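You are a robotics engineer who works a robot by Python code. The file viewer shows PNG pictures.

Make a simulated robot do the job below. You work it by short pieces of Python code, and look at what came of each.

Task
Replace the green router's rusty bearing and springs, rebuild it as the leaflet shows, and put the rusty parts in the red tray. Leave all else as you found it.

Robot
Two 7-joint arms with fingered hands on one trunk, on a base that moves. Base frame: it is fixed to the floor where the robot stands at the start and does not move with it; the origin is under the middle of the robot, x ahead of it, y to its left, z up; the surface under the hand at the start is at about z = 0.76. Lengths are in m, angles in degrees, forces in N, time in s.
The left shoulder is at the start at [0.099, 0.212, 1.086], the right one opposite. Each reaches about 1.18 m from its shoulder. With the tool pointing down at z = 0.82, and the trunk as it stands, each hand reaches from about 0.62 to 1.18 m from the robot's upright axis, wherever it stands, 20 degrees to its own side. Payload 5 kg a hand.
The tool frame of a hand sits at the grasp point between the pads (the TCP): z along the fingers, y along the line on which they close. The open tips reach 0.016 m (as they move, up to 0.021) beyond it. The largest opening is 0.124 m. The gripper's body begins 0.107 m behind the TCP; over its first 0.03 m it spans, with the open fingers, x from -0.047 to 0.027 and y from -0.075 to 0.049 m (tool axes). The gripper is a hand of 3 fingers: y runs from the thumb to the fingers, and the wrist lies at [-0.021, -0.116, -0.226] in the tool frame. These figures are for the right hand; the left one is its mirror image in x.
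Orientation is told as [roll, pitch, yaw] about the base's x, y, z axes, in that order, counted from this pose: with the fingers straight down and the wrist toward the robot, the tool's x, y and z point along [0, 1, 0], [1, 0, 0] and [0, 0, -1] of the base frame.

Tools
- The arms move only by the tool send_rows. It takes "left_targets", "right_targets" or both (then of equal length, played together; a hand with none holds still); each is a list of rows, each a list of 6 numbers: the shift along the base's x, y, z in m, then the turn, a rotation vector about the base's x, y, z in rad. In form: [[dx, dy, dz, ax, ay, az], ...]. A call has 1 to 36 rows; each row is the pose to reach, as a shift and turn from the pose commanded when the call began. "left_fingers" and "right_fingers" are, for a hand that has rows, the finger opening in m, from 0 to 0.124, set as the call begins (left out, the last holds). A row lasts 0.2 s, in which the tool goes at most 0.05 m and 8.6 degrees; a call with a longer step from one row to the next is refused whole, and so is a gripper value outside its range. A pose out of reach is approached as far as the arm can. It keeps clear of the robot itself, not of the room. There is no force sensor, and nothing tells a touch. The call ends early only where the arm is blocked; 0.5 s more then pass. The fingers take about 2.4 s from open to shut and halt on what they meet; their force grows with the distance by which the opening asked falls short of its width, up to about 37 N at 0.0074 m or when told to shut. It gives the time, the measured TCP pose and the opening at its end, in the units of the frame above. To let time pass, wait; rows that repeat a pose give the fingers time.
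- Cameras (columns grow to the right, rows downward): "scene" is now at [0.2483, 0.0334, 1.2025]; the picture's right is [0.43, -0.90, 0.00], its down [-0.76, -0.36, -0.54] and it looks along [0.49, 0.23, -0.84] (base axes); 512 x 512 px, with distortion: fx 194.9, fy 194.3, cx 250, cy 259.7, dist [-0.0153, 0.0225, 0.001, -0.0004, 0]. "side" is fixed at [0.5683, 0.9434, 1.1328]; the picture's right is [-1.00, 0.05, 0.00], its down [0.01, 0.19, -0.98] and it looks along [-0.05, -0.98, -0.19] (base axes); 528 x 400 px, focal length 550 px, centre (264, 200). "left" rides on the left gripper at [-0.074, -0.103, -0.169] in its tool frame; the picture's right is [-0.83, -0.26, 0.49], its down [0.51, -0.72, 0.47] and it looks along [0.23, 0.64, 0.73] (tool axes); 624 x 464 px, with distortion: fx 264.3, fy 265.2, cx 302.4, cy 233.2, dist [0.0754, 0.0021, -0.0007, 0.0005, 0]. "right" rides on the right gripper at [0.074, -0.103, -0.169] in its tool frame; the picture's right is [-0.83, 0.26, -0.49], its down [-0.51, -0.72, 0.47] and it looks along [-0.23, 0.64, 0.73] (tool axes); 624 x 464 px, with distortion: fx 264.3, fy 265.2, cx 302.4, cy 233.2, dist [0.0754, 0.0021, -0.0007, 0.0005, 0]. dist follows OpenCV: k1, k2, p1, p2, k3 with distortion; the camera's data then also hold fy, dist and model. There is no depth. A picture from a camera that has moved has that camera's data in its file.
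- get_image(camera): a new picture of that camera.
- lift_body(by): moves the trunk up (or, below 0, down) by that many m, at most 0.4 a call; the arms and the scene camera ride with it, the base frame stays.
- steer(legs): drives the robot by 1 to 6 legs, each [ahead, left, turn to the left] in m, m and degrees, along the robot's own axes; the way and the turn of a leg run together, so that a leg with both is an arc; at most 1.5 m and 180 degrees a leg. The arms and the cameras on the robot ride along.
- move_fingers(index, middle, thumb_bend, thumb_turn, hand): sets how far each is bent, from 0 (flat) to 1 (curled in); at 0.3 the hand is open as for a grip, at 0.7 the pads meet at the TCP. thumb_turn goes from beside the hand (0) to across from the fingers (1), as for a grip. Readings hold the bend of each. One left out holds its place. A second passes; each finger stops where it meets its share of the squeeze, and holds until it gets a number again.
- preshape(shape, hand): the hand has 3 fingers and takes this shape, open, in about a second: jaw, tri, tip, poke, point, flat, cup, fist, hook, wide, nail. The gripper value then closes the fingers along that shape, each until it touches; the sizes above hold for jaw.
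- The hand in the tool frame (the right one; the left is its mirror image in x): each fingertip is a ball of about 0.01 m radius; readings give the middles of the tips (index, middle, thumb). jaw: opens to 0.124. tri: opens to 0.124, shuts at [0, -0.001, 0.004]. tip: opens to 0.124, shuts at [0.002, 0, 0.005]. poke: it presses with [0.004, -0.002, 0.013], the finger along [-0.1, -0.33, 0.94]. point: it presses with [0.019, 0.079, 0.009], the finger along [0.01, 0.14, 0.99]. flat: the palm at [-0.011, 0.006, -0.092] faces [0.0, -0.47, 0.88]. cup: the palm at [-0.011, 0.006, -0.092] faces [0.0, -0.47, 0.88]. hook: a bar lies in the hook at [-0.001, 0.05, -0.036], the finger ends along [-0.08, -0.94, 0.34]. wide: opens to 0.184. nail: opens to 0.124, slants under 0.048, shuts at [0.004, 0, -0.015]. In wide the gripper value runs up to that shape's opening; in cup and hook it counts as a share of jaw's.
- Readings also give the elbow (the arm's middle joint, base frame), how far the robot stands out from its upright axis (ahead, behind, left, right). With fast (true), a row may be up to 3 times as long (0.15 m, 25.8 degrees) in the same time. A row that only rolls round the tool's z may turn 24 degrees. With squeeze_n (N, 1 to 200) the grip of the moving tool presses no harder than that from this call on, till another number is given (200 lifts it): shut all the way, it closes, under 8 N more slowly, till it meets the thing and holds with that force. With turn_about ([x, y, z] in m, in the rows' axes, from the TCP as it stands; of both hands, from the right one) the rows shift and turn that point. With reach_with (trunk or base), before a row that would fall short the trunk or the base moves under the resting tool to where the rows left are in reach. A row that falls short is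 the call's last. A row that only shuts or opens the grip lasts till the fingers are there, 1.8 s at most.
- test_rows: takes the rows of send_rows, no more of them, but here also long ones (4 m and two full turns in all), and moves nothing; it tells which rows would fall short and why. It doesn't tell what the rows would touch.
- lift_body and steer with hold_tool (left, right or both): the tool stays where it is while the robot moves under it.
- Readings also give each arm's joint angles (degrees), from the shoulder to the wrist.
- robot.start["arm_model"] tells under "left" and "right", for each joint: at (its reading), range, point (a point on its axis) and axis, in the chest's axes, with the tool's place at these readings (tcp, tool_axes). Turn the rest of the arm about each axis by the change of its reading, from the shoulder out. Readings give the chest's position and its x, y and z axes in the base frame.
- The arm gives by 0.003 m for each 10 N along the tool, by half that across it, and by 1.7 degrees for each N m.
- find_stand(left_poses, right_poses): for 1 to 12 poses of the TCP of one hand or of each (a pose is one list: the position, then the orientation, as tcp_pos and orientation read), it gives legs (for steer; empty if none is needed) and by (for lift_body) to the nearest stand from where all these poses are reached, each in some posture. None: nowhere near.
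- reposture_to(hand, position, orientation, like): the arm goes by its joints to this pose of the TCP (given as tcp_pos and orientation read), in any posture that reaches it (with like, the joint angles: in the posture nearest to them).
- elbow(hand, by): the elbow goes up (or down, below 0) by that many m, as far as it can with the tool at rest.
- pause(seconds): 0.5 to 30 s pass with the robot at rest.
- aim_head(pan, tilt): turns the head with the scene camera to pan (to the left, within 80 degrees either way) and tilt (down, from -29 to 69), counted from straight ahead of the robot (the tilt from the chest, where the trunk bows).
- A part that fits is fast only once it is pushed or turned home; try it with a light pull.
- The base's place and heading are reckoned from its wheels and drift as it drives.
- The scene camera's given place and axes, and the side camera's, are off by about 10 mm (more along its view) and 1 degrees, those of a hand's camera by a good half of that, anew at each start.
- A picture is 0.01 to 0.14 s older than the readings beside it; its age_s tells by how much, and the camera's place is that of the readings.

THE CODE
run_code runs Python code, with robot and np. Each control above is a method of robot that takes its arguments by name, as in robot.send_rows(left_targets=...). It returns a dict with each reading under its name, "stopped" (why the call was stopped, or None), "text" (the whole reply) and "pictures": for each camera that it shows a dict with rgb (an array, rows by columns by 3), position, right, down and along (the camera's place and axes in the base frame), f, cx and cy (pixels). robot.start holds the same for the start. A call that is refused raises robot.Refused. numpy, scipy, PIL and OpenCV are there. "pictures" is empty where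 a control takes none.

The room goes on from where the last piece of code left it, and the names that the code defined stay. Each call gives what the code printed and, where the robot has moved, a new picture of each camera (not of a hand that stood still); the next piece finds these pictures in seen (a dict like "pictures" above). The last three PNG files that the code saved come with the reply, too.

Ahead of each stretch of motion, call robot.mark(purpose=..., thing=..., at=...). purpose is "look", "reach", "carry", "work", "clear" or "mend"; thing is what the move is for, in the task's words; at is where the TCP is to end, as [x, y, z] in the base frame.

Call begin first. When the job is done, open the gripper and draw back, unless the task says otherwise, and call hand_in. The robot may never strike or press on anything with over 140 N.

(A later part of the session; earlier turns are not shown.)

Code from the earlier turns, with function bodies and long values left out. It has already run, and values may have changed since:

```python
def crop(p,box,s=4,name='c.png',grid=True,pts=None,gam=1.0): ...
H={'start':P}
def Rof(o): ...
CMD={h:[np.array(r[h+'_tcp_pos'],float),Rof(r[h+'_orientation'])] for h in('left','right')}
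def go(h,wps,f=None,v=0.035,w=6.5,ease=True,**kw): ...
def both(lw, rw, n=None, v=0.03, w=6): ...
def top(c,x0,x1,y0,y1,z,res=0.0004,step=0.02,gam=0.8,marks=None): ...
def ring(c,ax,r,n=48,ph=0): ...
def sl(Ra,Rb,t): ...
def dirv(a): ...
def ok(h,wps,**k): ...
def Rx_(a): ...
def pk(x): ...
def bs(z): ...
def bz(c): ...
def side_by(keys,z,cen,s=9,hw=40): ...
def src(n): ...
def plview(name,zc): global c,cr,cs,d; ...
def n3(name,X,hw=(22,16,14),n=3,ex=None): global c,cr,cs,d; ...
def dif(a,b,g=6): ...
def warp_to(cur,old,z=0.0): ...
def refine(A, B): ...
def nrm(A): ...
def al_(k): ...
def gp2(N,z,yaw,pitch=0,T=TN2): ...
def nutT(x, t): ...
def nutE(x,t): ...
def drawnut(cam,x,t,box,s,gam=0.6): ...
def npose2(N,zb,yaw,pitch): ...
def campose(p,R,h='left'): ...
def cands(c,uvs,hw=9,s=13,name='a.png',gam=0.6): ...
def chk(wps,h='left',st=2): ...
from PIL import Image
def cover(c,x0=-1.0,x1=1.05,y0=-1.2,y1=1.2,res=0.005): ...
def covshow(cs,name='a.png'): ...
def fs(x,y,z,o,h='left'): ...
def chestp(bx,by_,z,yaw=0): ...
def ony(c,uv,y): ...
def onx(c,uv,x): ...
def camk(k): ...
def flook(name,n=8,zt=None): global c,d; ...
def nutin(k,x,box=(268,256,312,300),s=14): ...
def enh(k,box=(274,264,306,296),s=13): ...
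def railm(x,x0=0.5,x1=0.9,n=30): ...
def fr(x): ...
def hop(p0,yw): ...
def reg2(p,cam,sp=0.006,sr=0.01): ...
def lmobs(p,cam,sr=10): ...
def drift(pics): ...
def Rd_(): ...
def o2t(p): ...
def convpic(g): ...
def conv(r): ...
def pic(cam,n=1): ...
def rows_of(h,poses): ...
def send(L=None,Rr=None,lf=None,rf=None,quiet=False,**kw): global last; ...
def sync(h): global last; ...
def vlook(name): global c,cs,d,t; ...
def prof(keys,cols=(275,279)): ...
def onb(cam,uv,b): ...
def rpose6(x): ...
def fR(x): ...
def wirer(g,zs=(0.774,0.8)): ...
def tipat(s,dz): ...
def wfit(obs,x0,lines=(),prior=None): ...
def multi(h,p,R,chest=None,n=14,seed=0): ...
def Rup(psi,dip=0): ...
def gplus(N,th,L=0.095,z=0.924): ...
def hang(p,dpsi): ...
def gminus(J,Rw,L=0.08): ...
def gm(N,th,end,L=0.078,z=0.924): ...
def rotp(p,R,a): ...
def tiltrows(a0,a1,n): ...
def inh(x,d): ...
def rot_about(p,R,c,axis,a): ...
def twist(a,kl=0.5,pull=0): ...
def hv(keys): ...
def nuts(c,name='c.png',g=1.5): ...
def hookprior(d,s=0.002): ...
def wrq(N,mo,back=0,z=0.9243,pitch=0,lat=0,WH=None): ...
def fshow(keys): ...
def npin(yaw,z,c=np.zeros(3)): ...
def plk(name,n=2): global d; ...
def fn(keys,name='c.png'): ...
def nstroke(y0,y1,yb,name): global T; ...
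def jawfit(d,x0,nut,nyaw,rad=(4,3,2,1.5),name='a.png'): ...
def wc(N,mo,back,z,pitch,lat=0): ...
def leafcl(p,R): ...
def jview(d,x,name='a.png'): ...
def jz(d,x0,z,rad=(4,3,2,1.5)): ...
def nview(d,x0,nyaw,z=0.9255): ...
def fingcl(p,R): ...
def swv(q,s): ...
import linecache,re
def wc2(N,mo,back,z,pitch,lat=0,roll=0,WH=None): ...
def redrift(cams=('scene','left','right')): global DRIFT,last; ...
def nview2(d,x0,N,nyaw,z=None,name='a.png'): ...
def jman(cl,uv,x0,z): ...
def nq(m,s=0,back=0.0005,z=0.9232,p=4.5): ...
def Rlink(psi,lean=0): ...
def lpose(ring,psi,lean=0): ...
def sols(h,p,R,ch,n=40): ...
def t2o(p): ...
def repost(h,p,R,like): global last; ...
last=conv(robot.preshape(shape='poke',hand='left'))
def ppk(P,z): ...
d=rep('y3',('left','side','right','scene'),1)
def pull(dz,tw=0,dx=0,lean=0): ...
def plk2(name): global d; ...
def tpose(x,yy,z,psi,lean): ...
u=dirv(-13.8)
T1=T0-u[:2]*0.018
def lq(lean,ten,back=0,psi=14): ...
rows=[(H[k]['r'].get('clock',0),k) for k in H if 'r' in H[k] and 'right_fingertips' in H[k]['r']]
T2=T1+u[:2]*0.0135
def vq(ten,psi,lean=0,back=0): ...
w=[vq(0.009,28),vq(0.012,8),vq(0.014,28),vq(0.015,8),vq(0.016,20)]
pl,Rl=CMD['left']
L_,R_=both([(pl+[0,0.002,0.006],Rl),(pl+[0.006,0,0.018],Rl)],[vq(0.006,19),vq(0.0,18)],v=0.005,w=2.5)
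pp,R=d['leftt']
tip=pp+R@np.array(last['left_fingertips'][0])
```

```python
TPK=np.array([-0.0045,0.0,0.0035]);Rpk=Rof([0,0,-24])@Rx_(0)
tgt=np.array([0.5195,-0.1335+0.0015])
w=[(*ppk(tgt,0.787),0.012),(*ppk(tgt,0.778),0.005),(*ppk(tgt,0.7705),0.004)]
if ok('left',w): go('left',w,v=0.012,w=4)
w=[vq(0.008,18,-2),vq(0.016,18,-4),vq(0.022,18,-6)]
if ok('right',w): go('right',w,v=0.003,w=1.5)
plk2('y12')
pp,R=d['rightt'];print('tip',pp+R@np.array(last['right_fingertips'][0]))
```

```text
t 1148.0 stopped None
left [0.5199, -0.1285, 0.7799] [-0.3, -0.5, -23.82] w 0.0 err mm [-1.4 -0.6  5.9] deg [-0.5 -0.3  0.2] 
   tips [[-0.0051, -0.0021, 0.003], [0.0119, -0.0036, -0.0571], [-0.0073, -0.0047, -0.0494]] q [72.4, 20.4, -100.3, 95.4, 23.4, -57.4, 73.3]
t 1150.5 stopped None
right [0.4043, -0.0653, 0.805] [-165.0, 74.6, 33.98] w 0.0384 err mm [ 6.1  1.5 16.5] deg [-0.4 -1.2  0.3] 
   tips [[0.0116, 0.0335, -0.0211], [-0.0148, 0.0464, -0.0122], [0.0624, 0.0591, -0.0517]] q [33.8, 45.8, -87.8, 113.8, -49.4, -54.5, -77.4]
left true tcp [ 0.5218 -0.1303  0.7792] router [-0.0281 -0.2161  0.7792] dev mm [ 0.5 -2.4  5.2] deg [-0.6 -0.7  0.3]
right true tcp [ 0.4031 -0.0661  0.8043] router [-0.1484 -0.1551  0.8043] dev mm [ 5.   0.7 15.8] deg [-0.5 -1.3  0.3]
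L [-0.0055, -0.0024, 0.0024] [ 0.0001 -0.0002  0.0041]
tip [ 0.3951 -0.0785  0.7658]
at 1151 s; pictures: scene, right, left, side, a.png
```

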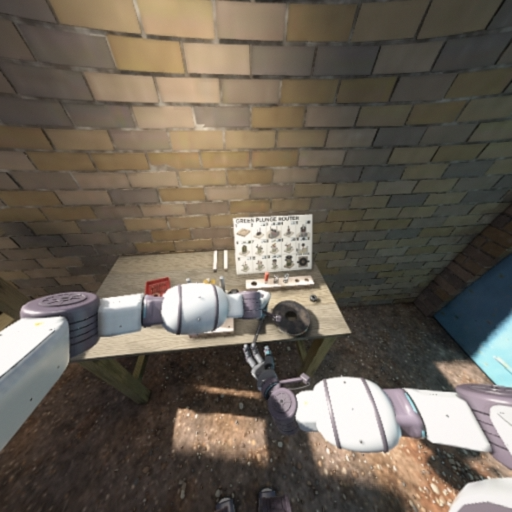

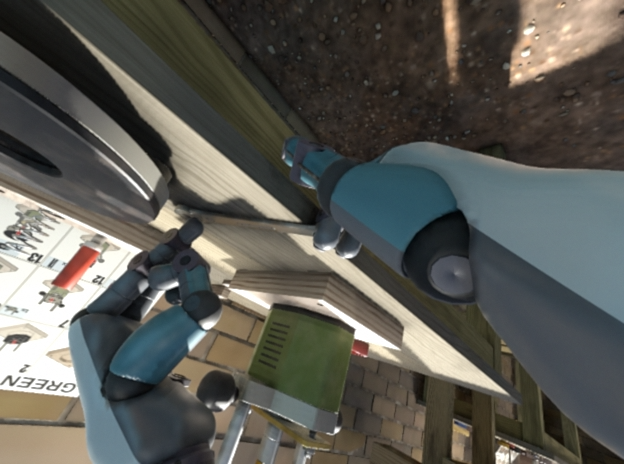

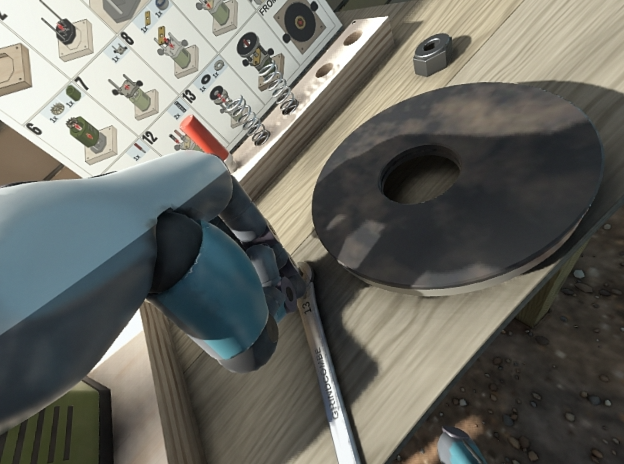

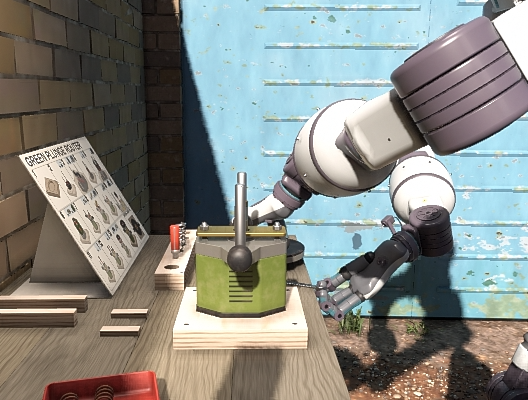

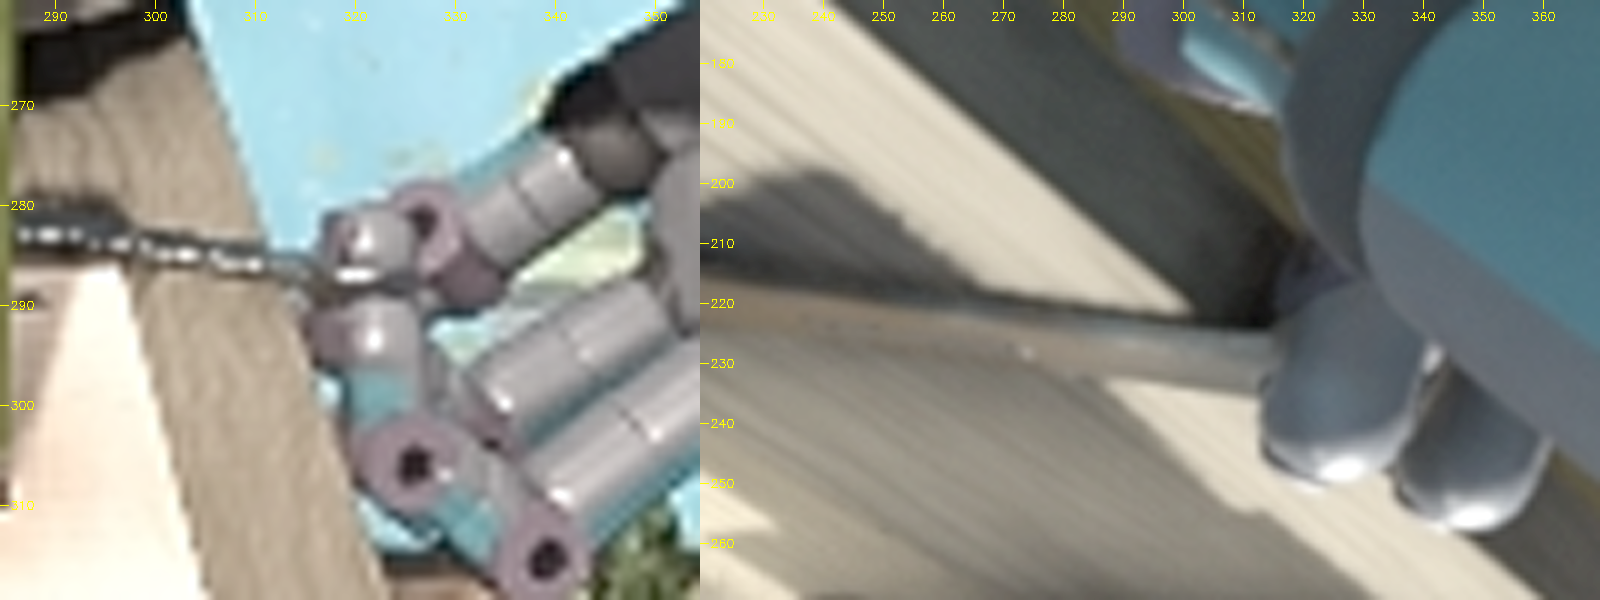

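```python
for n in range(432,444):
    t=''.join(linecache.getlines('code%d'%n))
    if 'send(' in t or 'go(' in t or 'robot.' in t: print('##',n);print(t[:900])
A=crop(H['x0']['side'],(228,160,268,228),14,None,gam=0.8);B=crop(H['y12']['side'],(308,272,348,312),24,None,gam=0.7)
Image.fromarray(np.hstack([A[:952],B[:952]])).save('a.png')
```

```text
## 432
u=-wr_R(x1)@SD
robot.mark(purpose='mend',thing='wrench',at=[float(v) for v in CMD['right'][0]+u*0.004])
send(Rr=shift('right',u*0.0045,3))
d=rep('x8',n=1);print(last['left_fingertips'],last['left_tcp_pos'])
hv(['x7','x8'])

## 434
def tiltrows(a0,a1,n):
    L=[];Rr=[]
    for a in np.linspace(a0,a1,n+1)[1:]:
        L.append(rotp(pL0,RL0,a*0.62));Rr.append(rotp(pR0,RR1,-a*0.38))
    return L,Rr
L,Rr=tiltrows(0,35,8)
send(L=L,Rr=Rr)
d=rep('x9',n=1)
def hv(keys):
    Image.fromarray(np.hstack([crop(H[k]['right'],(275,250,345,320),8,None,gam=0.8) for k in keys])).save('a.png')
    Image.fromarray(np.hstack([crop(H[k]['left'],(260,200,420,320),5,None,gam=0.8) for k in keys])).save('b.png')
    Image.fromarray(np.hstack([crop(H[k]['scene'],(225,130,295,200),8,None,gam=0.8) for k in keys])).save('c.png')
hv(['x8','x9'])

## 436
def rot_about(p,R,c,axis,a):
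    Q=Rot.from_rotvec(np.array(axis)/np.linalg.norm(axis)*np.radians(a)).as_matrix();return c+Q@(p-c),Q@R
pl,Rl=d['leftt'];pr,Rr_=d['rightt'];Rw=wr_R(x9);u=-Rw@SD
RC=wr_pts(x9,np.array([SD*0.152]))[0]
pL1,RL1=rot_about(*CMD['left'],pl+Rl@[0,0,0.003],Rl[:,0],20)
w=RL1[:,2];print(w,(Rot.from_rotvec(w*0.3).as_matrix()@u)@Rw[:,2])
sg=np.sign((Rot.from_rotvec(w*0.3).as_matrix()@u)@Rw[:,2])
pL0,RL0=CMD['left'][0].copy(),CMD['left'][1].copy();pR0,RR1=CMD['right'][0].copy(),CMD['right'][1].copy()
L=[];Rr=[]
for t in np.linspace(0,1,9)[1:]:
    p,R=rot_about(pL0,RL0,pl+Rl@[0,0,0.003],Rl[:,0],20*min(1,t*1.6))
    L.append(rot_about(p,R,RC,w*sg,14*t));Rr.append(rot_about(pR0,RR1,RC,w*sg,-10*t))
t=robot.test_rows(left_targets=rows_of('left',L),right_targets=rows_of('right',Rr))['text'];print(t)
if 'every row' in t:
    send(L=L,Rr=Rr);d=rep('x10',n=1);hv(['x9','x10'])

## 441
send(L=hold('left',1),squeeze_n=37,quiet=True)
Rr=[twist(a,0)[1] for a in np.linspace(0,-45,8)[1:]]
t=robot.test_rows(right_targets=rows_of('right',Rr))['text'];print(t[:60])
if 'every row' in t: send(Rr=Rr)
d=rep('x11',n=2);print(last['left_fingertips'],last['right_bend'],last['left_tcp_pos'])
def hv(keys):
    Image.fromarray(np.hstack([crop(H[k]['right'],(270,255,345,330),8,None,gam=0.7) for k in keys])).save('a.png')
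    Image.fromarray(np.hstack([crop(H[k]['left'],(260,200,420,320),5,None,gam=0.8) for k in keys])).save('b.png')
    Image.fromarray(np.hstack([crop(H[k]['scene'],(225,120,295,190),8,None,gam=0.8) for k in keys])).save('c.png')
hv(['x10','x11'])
at 1151 s; pictures: a.png
```

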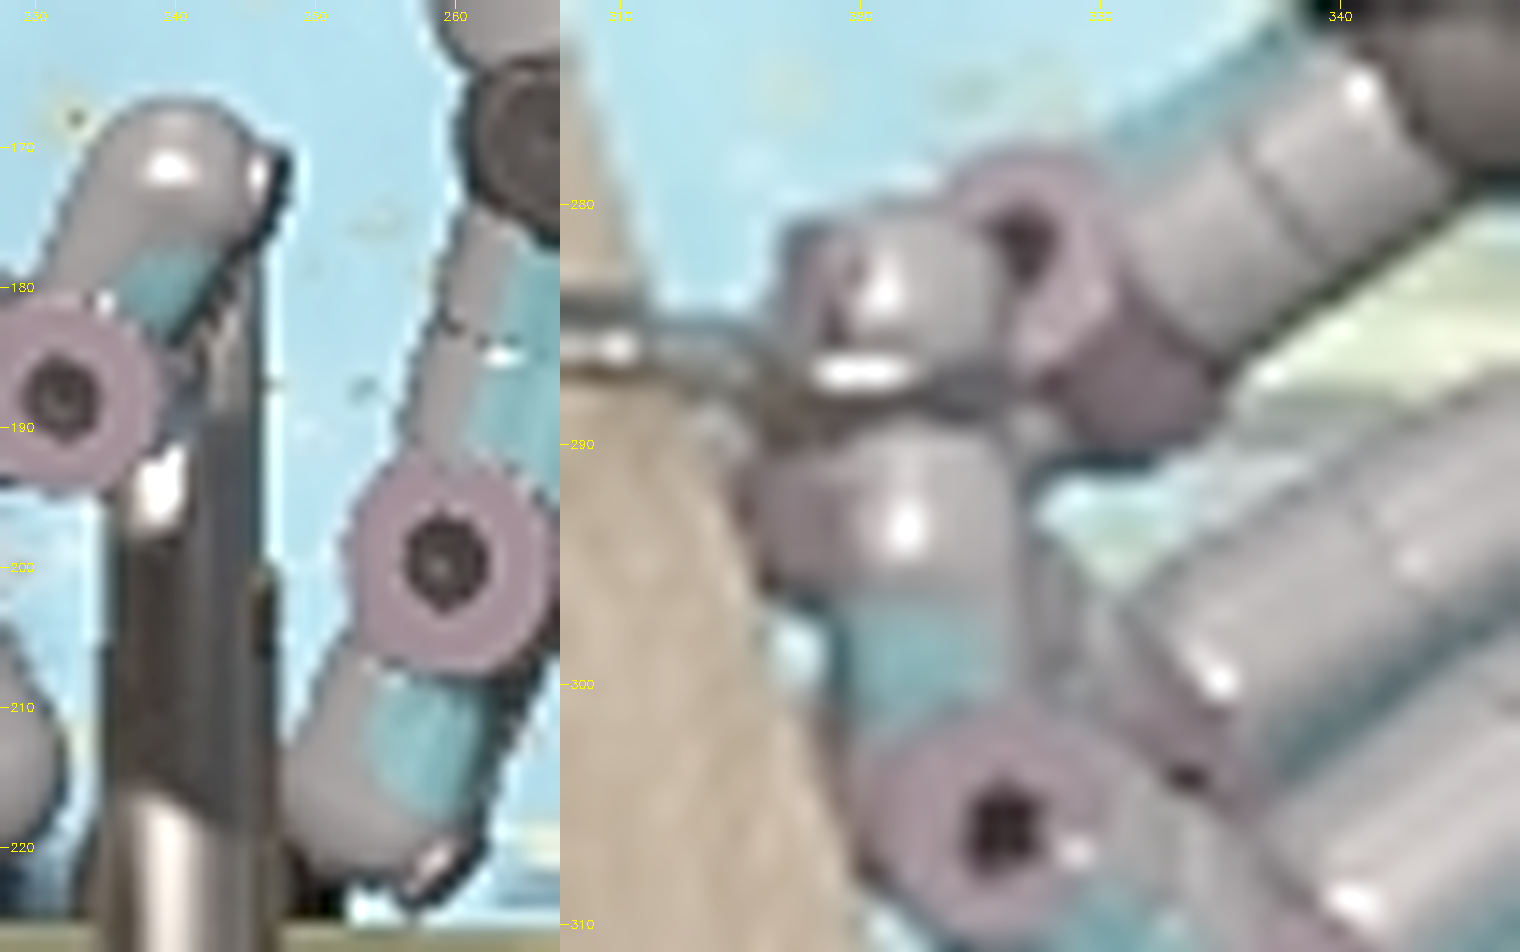

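```python
T3=np.array([0.3935,-0.120])
def sq(ten,back,psi=10,lean=0,T=None):
    T=T3 if T is None else T
    return tpose(T[0]-back,T[1],0.7674-ten,psi,lean)
w=[vq(0.008,18,-2),vq(-0.006,17,0),sq(-0.007,0.0,13,T=np.array([0.3915,-0.10])),sq(-0.007,0.003,10)]
if ok('right',w): go('right',w,v=0.006,w=2)
pl,Rl=CMD['left'];Rpk=Rof([0,0,-10])
go('left',[(*ppk(tgt,0.768),0.004)],w=3)
plk2('y13')
pp,R=d['rightt'];print('tip',pp+R@np.array(last['right_fingertips'][0]))
pp,R=d['leftt'];tip=pp+R@np.array(last['left_fingertips'][0]);print(tip)
Image.fromarray(top(d['leftc'],0.39,0.58,-0.17,-0.07,0.7655,res=0.0002,step=0.01,marks=np.vstack([ring(np.r_[tip[:2],0.7655],[0,0,1],0.002)]))).save('b.png')
```

```text
t 1154.1 stopped None
right [0.3941, -0.1128, 0.8196] [-166.4, 69.9, 24.78] w 0.0402 err mm [-0.6 -1.5  1.3] deg [-0.   0.3  0.4] 
   tips [[0.0127, 0.0452, -0.0172], [-0.0148, 0.0464, -0.0122], [0.0624, 0.0591, -0.0517]] q [30.1, 47.5, -85.8, 114.7, -56.5, -61.7, -71.4]
t 1156.0 stopped None
left [0.5225, -0.1313, 0.7797] [-0.3, -0.8, -10.22] w 0.0 err mm [ 2.2 -3.7  8.2] deg [-0.4 -0.7 -0.2] 
   tips [[-0.0048, 0.0006, 0.0039], [0.0119, -0.0036, -0.0571], [-0.0085, -0.0045, -0.0505]] q [69.5, 18.2, -97.4, 95.3, 19.5, -68.4, 84.0]
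left true tcp [ 0.5219 -0.1313  0.779 ] router [-0.0279 -0.2171  0.779 ] dev mm [ 1.6 -3.7  7.5] deg [-0.5 -0.8 -0.1]
right true tcp [ 0.394  -0.1124  0.8188] router [-0.1563 -0.2017  0.8188] dev mm [-0.7 -1.2  0.5] deg [-0.1 -0.   0.3]
L [-0.0048, 0.0006, 0.0039] [ 0.0022 -0.0037  0.0082]
tip [ 0.391  -0.1219  0.7718]
[ 0.5217 -0.1362  0.7751]
at 1156 s; pictures: scene, right, left, side, a.png, b.png
```

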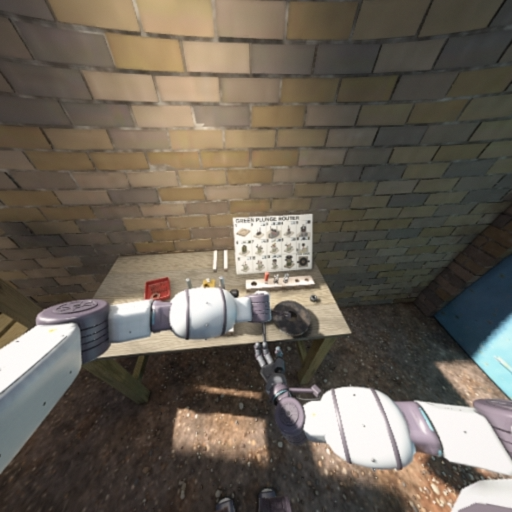

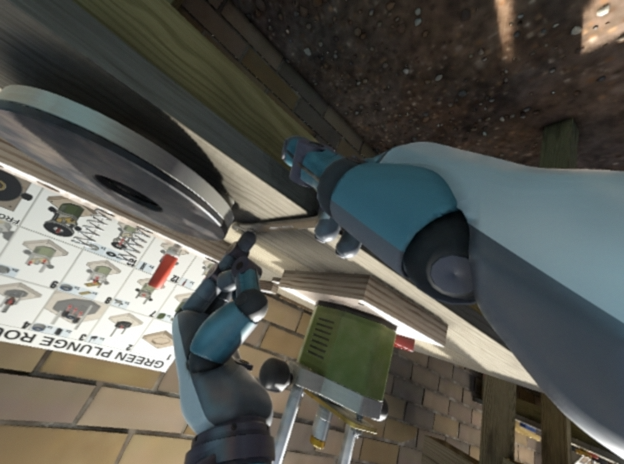

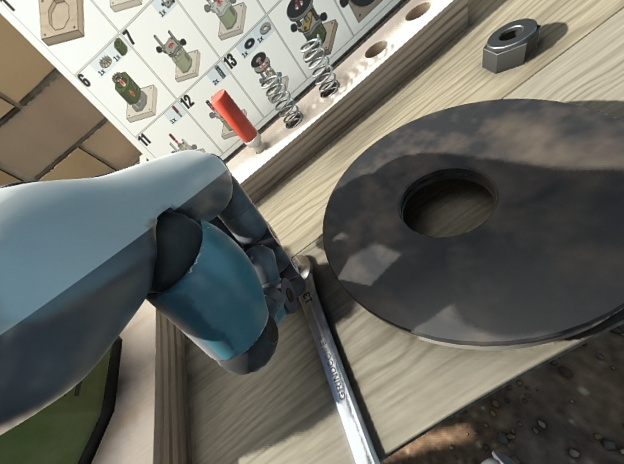

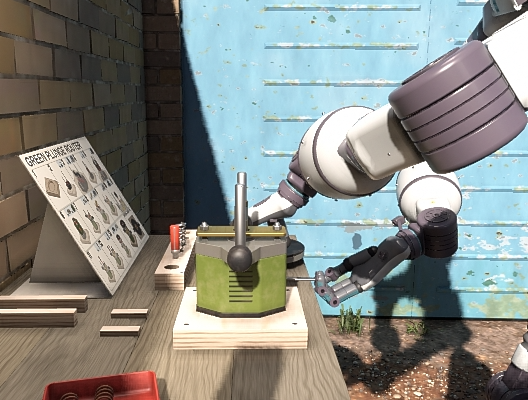

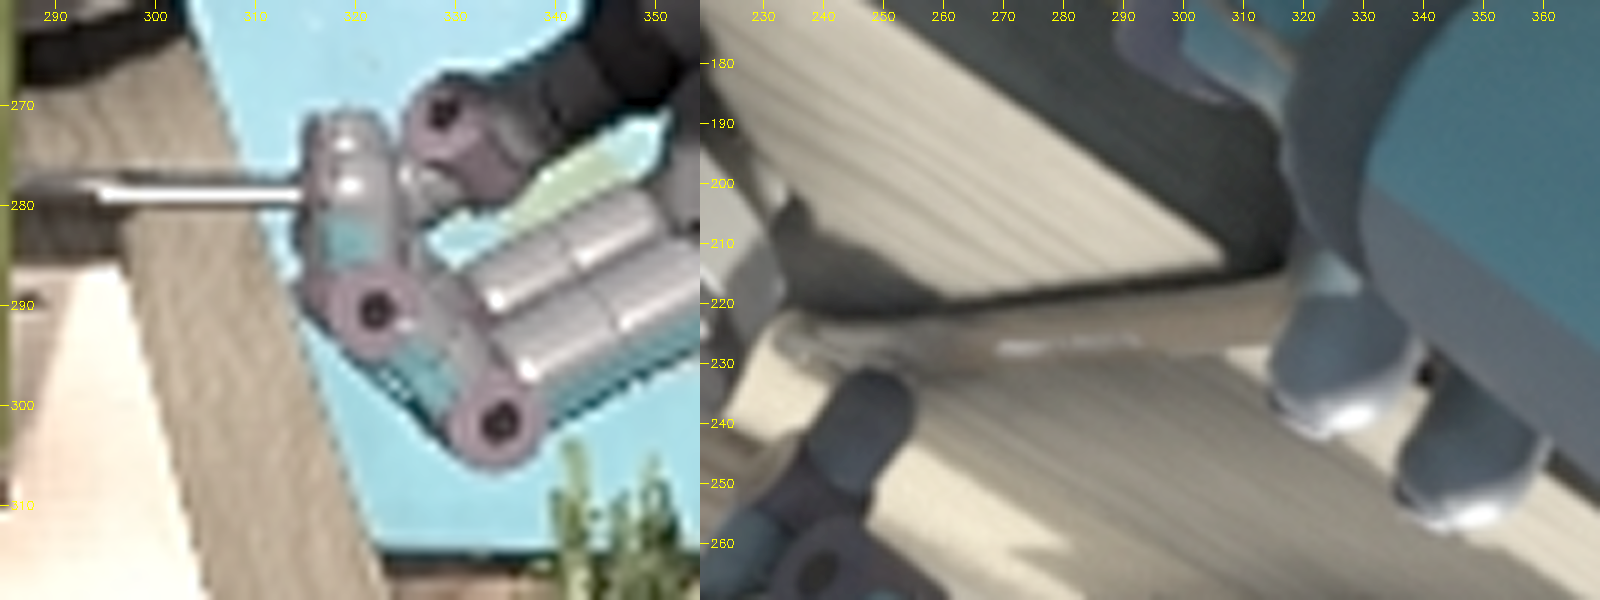

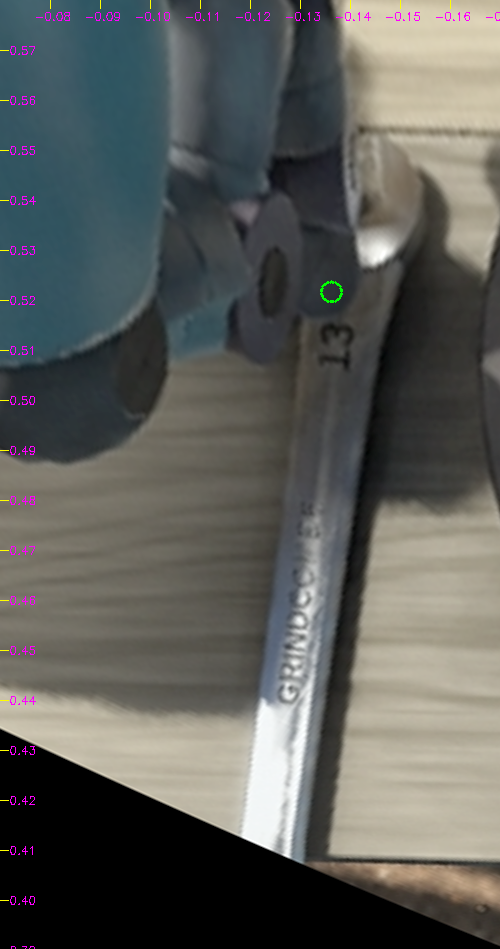

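```python
w=[sq(-0.004,0.009),sq(-0.003,0.015),sq(0.003,0.016),sq(0.009,0.017)]
if ok('right',w): go('right',w,v=0.003,w=2)
plk2('y14')
pp,R=d['rightt'];print('tip',pp+R@np.array(last['right_fingertips'][0]))
```

```text
t 1158.6 stopped None
right [0.3866, -0.1115, 0.8113] [-169.5, 68.8, 21.88] w 0.0394 err mm [ 5.9 -0.2  9. ] deg [-0.6 -1.1  0.4] 
   tips [[0.0118, 0.0372, -0.0197], [-0.0148, 0.0464, -0.0122], [0.0624, 0.0591, -0.0517]] q [28.9, 46.8, -85.9, 113.0, -59.5, -62.1, -70.3]
left true tcp [ 0.5191 -0.1302  0.7783] router [-0.0308 -0.2161  0.7783] dev mm [-1.2 -2.6  6.8] deg [-0.3 -0.5 -0.2]
right true tcp [ 0.3859 -0.1115  0.8104] router [-0.1644 -0.2011  0.8104] dev mm [ 5.2 -0.3  8.1] deg [-0.6 -1.2  0.3]
L [-0.0046, -0.0019, 0.0033] [-0.0014 -0.0022  0.0067]
tip [ 0.3828 -0.1215  0.7679]
at 1159 s; pictures: scene, right, left, side, a.png
```

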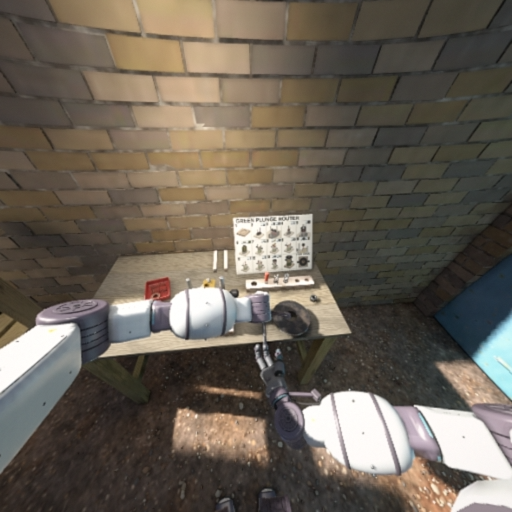

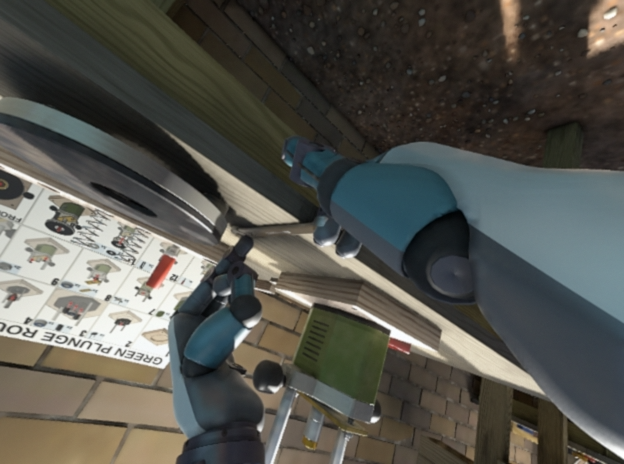

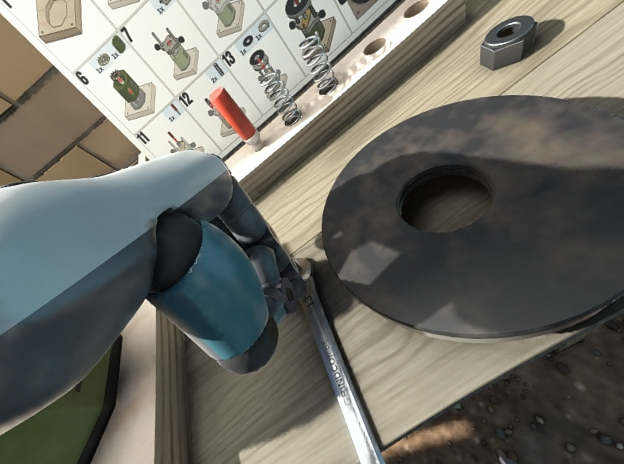

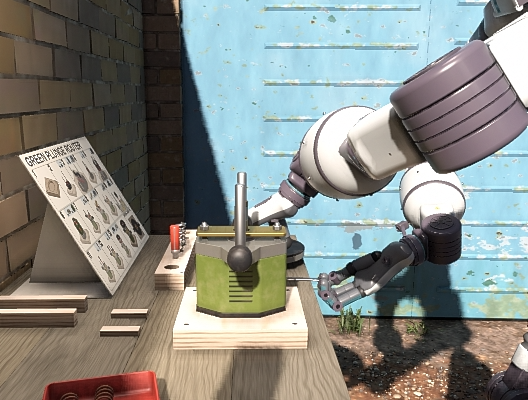

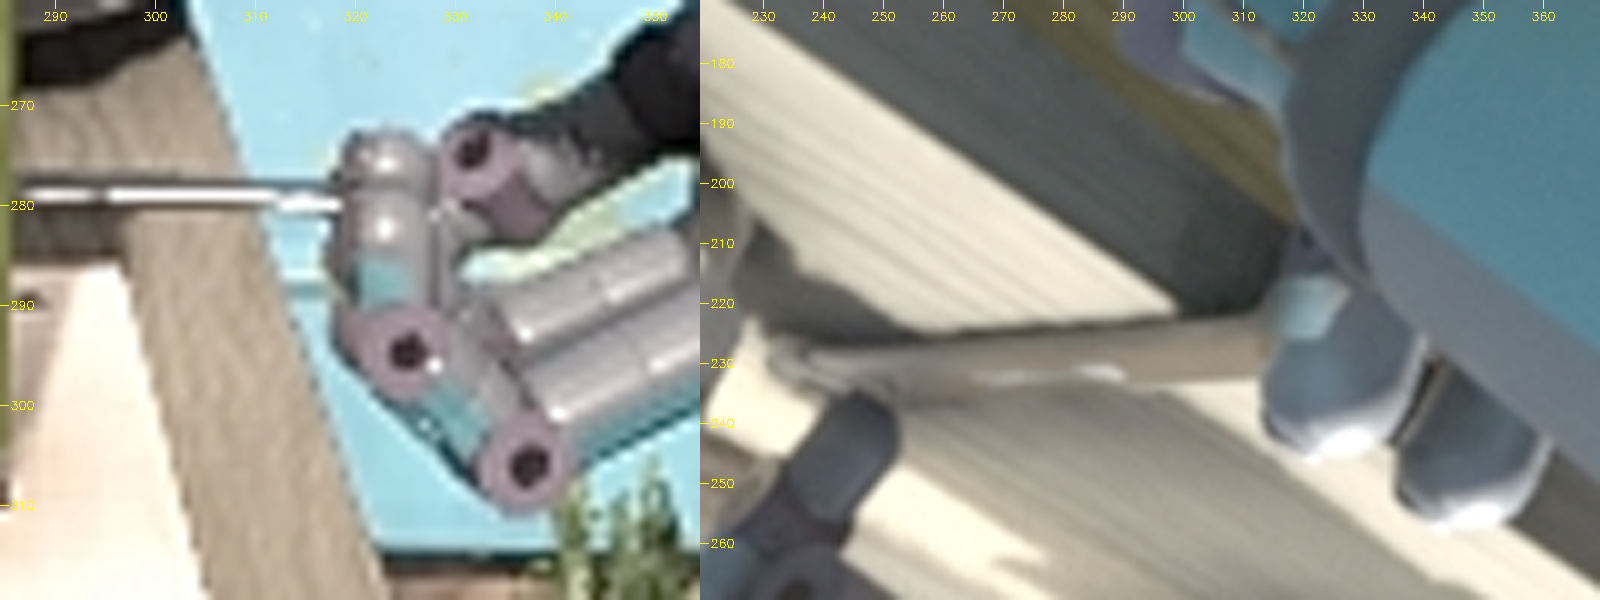

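```python
w=[sq(0.013,0.018,10),sq(0.014,0.018,22),sq(0.015,0.018,34),sq(0.015,0.018,22),sq(0.015,0.018,8)]
if ok('right',w): go('right',w,v=0.006,w=3)
plk2('y15')
pp,R=d['rightt'];print('tip',pp+R@np.array(last['right_fingertips'][0]))
```

```text
t 1163.3 stopped None
right [0.3856, -0.111, 0.8136] [-170.7, 67.9, 19.08] w 0.0399 err mm [ 5.6  0.4 17.3] deg [-0.7 -2.1  0.7] 
   tips [[0.0125, 0.0406, -0.0209], [-0.0148, 0.0464, -0.0122], [0.0624, 0.0591, -0.0517]] q [27.8, 45.8, -84.8, 112.6, -60.2, -63.8, -70.7]
left true tcp [ 0.5172 -0.13    0.7787] router [-0.0326 -0.216   0.7787] dev mm [-3.1 -2.5  7.2] deg [-0.4 -0.5 -0.3]
right true tcp [ 0.3851 -0.1115  0.8131] router [-0.1653 -0.201   0.8131] dev mm [ 5.1 -0.1 16.8] deg [-0.8 -2.2  0.6]
L [-0.0047, -0.0002, 0.0035] [-0.003  -0.0017  0.0083]
tip [ 0.3827 -0.1219  0.767 ]
at 1163 s; pictures: scene, side, a.png
```

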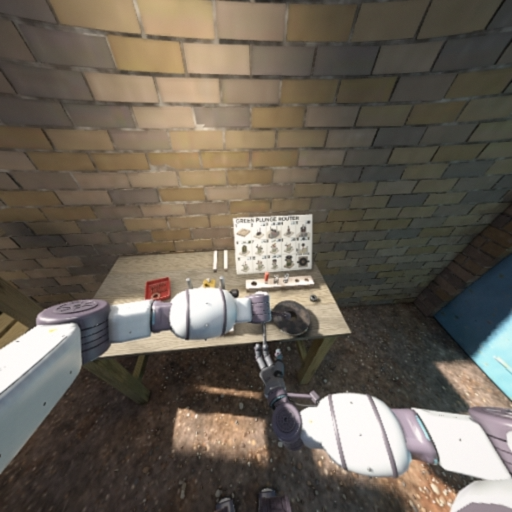

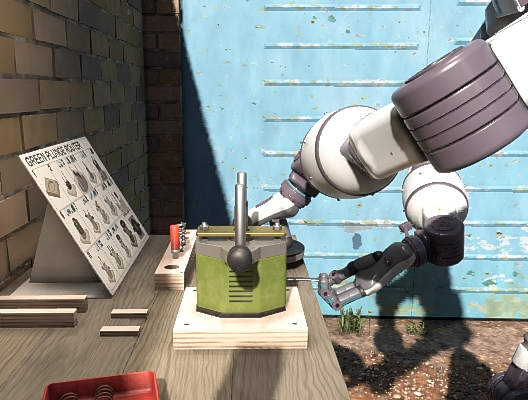

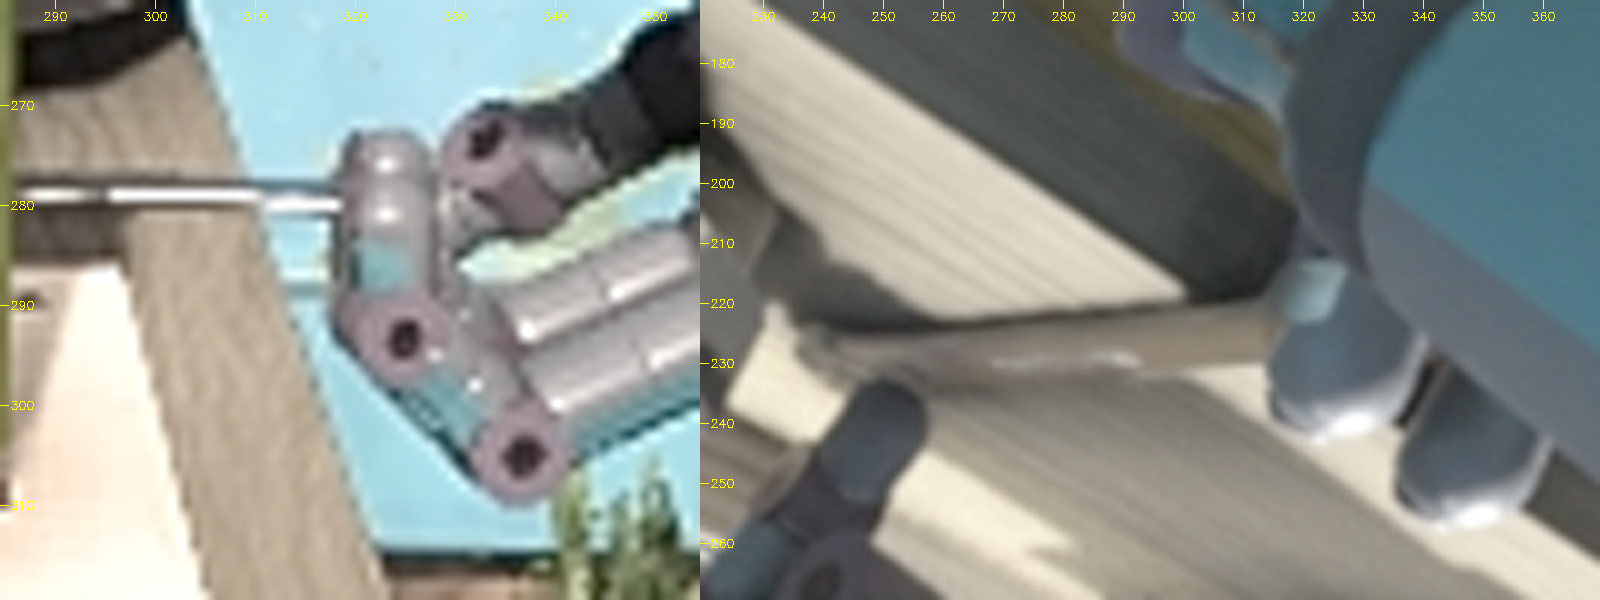

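```python
pl,Rl=CMD['left']
L_,R_=both([(pl+[0.002,0,0.001],Rl),(pl+[0.008,-0.001,0.001],Rl),(pl+[0.008,-0.001,-0.002],Rl)],[sq(-0.002,0.010,11),sq(-0.003,0.001,13),sq(0.004,0.001,14)],v=0.005,w=2)
send(L_,R_)
w=[sq(0.015,0.001,14),sq(0.027,0.001,14,-2)]
if ok('right',w): go('right',w,v=0.003,w=2)
plk2('y16')
pp,R=d['rightt'];print('tip',pp+R@np.array(last['right_fingertips'][0]))
```

```text
t 1165.6 stopped None
left [0.5275, -0.1305, 0.7795] [-0.4, -0.8, -10.32] w 0.0 err mm [-0.8 -1.9 10. ] deg [-0.5 -0.7 -0.3] 
   tips [[-0.0044, 0.0009, 0.0041], [0.0119, -0.0036, -0.0571], [-0.0081, -0.0051, -0.0503]] q [70.0, 17.8, -97.8, 94.1, 20.3, -67.7, 83.7]
right [0.3954, -0.1125, 0.8158] [-168.6, 68.9, 26.08] w 0.0402 err mm [-0.7 -1.5  8.5] deg [-0.3 -0.9 -0.3] 
   tips [[0.0112, 0.0428, -0.0189], [-0.0148, 0.0464, -0.0122], [0.0624, 0.0591, -0.0517]] q [30.5, 48.5, -86.1, 113.3, -59.5, -57.6, -69.3]
t 1168.0 stopped None
right [0.403, -0.1093, 0.8046] [-168.9, 71.0, 25.98] w 0.0381 err mm [ 5.5  1.3 20.5] deg [-0.8 -1.  -0.1] 
   tips [[0.0116, 0.0323, -0.0208], [-0.0148, 0.0464, -0.0122], [0.0624, 0.0591, -0.0517]] q [30.9, 47.8, -85.8, 112.3, -56.4, -56.6, -71.1]
left true tcp [ 0.5255 -0.1313  0.779 ] router [-0.0243 -0.217   0.779 ] dev mm [-2.8 -2.7  9.5] deg [-0.4 -0.9 -0.2]
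right true tcp [ 0.4014 -0.1093  0.8051] router [-0.149  -0.1984  0.8051] dev mm [ 3.8  1.4 21. ] deg [-0.8 -1.1 -0.1]
L [-0.0039, 0.0019, 0.0038] [-0.0029 -0.0027  0.01  ]
tip [ 0.3949 -0.1207  0.7672]
at 1168 s; pictures: scene, right, left, side, a.png
```

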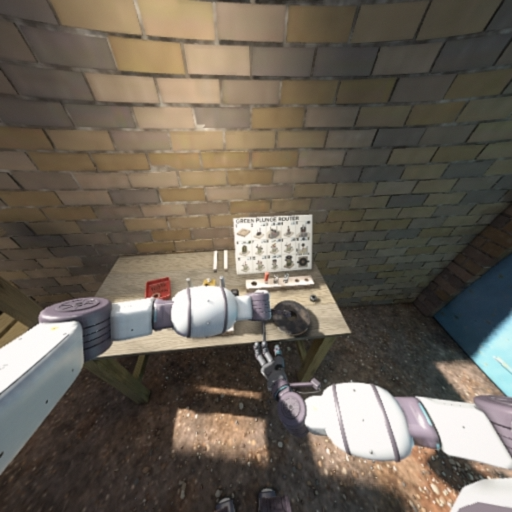

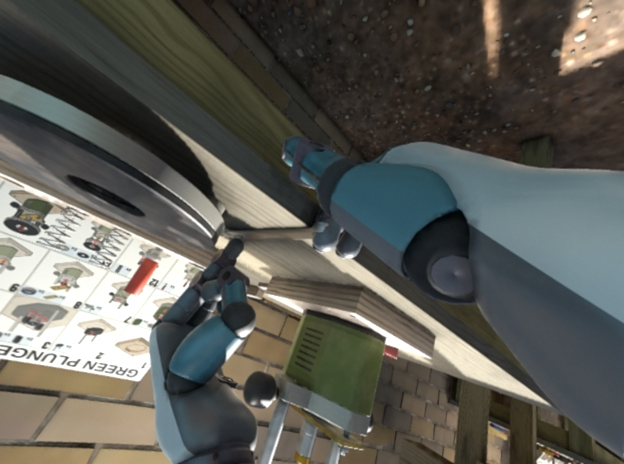

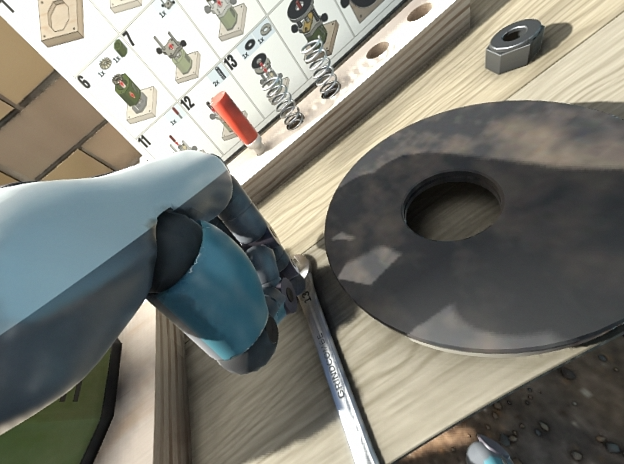

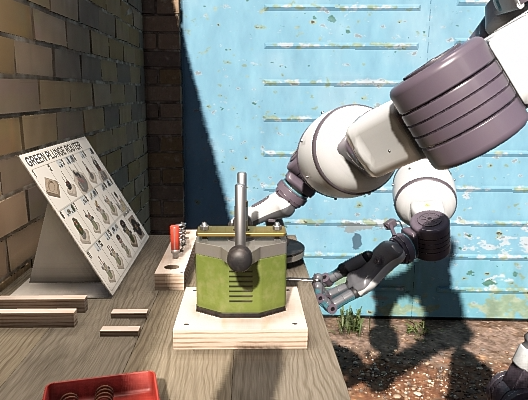

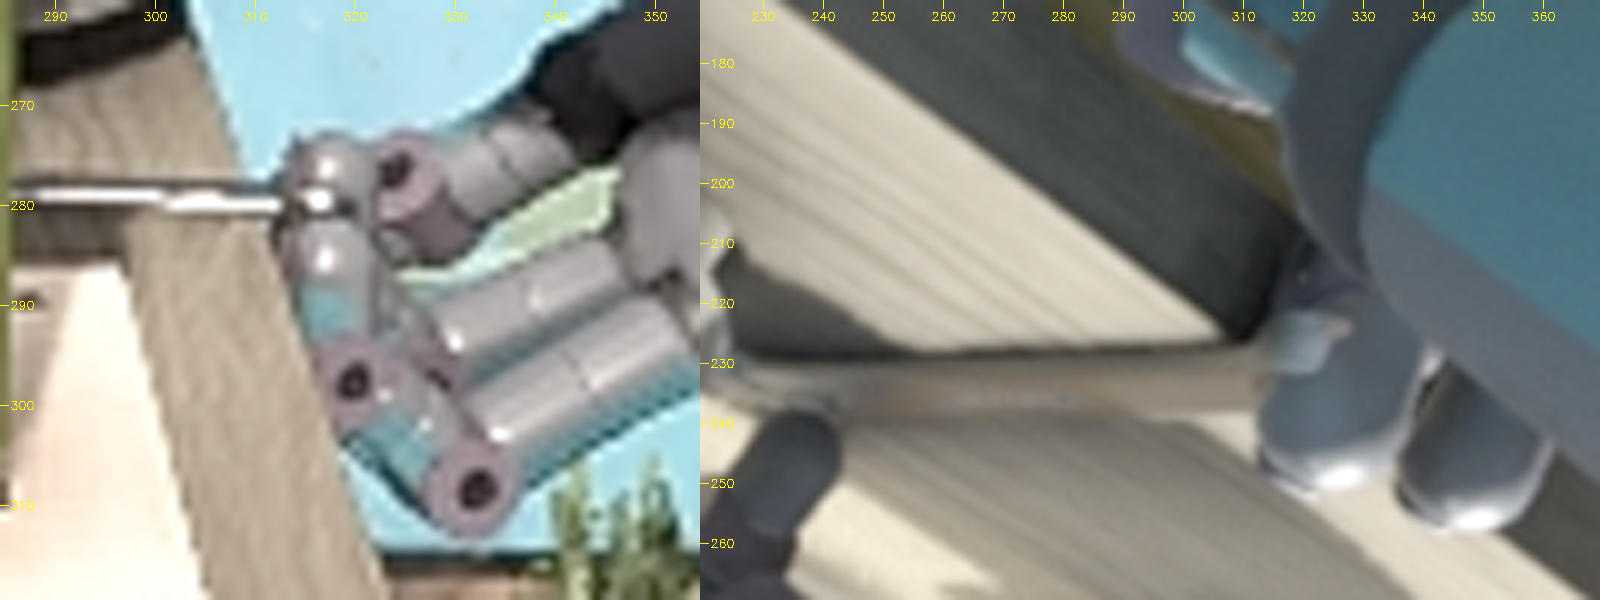

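```python
go('right',[sq(0.008,0.001,14),sq(-0.007,0.001,14)],v=0.008,quiet=True)
pl,Rl=CMD['left']
Rpt=Rof([0,0,-35])@Rx_(0);TPT=np.array([-0.019,0.079,0.0])
ppt=lambda P,z:(np.r_[P[:2],z]-Rpt@TPT,Rpt)
q=ppt([0.511,-0.1345],0.82)
L_,R_=both([(pl+[0,0,0.02],Rl),(q[0]*0.5+pl*0.5+[0,0,0.03],sl(Rl,Rpt,0.5)),q],[sq(-0.007,0.001,14),sq(-0.007,0.007,14),sq(-0.007,0.012,14)],v=0.015,w=5)
t=robot.test_rows(left_targets=rows_of('left',L_),right_targets=rows_of('right',R_))['text'];print(t[:100])
if 'every row' in t:
    send(L_,R_)
    last=conv(robot.preshape(shape='point',hand='left'));last=conv(robot.pause(seconds=0.6));print(last['left_fingertips'])
plk2('y17')
pp,R=d['leftt'];tip=pp+R@np.array(last['left_fingertips'][0]);print(tip)
Image.fromarray(top(d['leftc'],0.35,0.56,-0.17,-0.07,0.7655,res=0.0002,step=0.01,marks=np.vstack([ring(np.r_[tip[:2],0.7655],[0,0,1],0.002)]))).save('b.png')
```

```text
every row is in reach
left fingertips at the last pose, as now bent (base frame): [[0.454, -0.08, 0.
t 1173.3 stopped None
left [0.456, -0.0746, 0.8181] [0.0, 0.0, -35.02] w 0.0 err mm [-1.2 -1.  -1.9] deg [ 0.  0. -0.] 
   tips [[-0.0042, 0.0011, 0.004], [0.0119, -0.0036, -0.0571], [-0.0082, -0.0038, -0.0497]] q [75.6, 30.4, -102.8, 110.1, 25.3, -54.9, 65.9]
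right [0.3847, -0.1113, 0.8171] [-166.8, 69.7, 28.08] w 0.0399 err mm [-0.4 -0.3 -1.2] deg [-0.1  0.1  0. ] 
   tips [[0.012, 0.0417, -0.0201], [-0.0145, 0.0474, -0.0127], [0.0624, 0.0591, -0.0517]] q [29.8, 49.2, -86.5, 115.0, -59.1, -58.3, -70.0]
[[-0.0182, 0.0782, -0.0004], [0.0145, -0.0081, -0.0691], [-0.0233, 0.0368, -0.0314]]
left true tcp [ 0.4558 -0.0761  0.8182] router [-0.0955 -0.1637  0.8182] dev mm [-1.4 -2.4 -1.8] deg [ 0.1 -0.1  0.1]
right true tcp [ 0.3838 -0.1116  0.8174] router [-0.1665 -0.2012  0.8174] dev mm [-1.2 -0.6 -0.9] deg [-0.1 -0.1 -0.1]
L [-0.0182, 0.0782, -0.0004] [-0.0014 -0.001  -0.0024]
[ 0.5095 -0.1358  0.8185]
at 1175 s; pictures: scene, right, left, side, a.png, b.png
```

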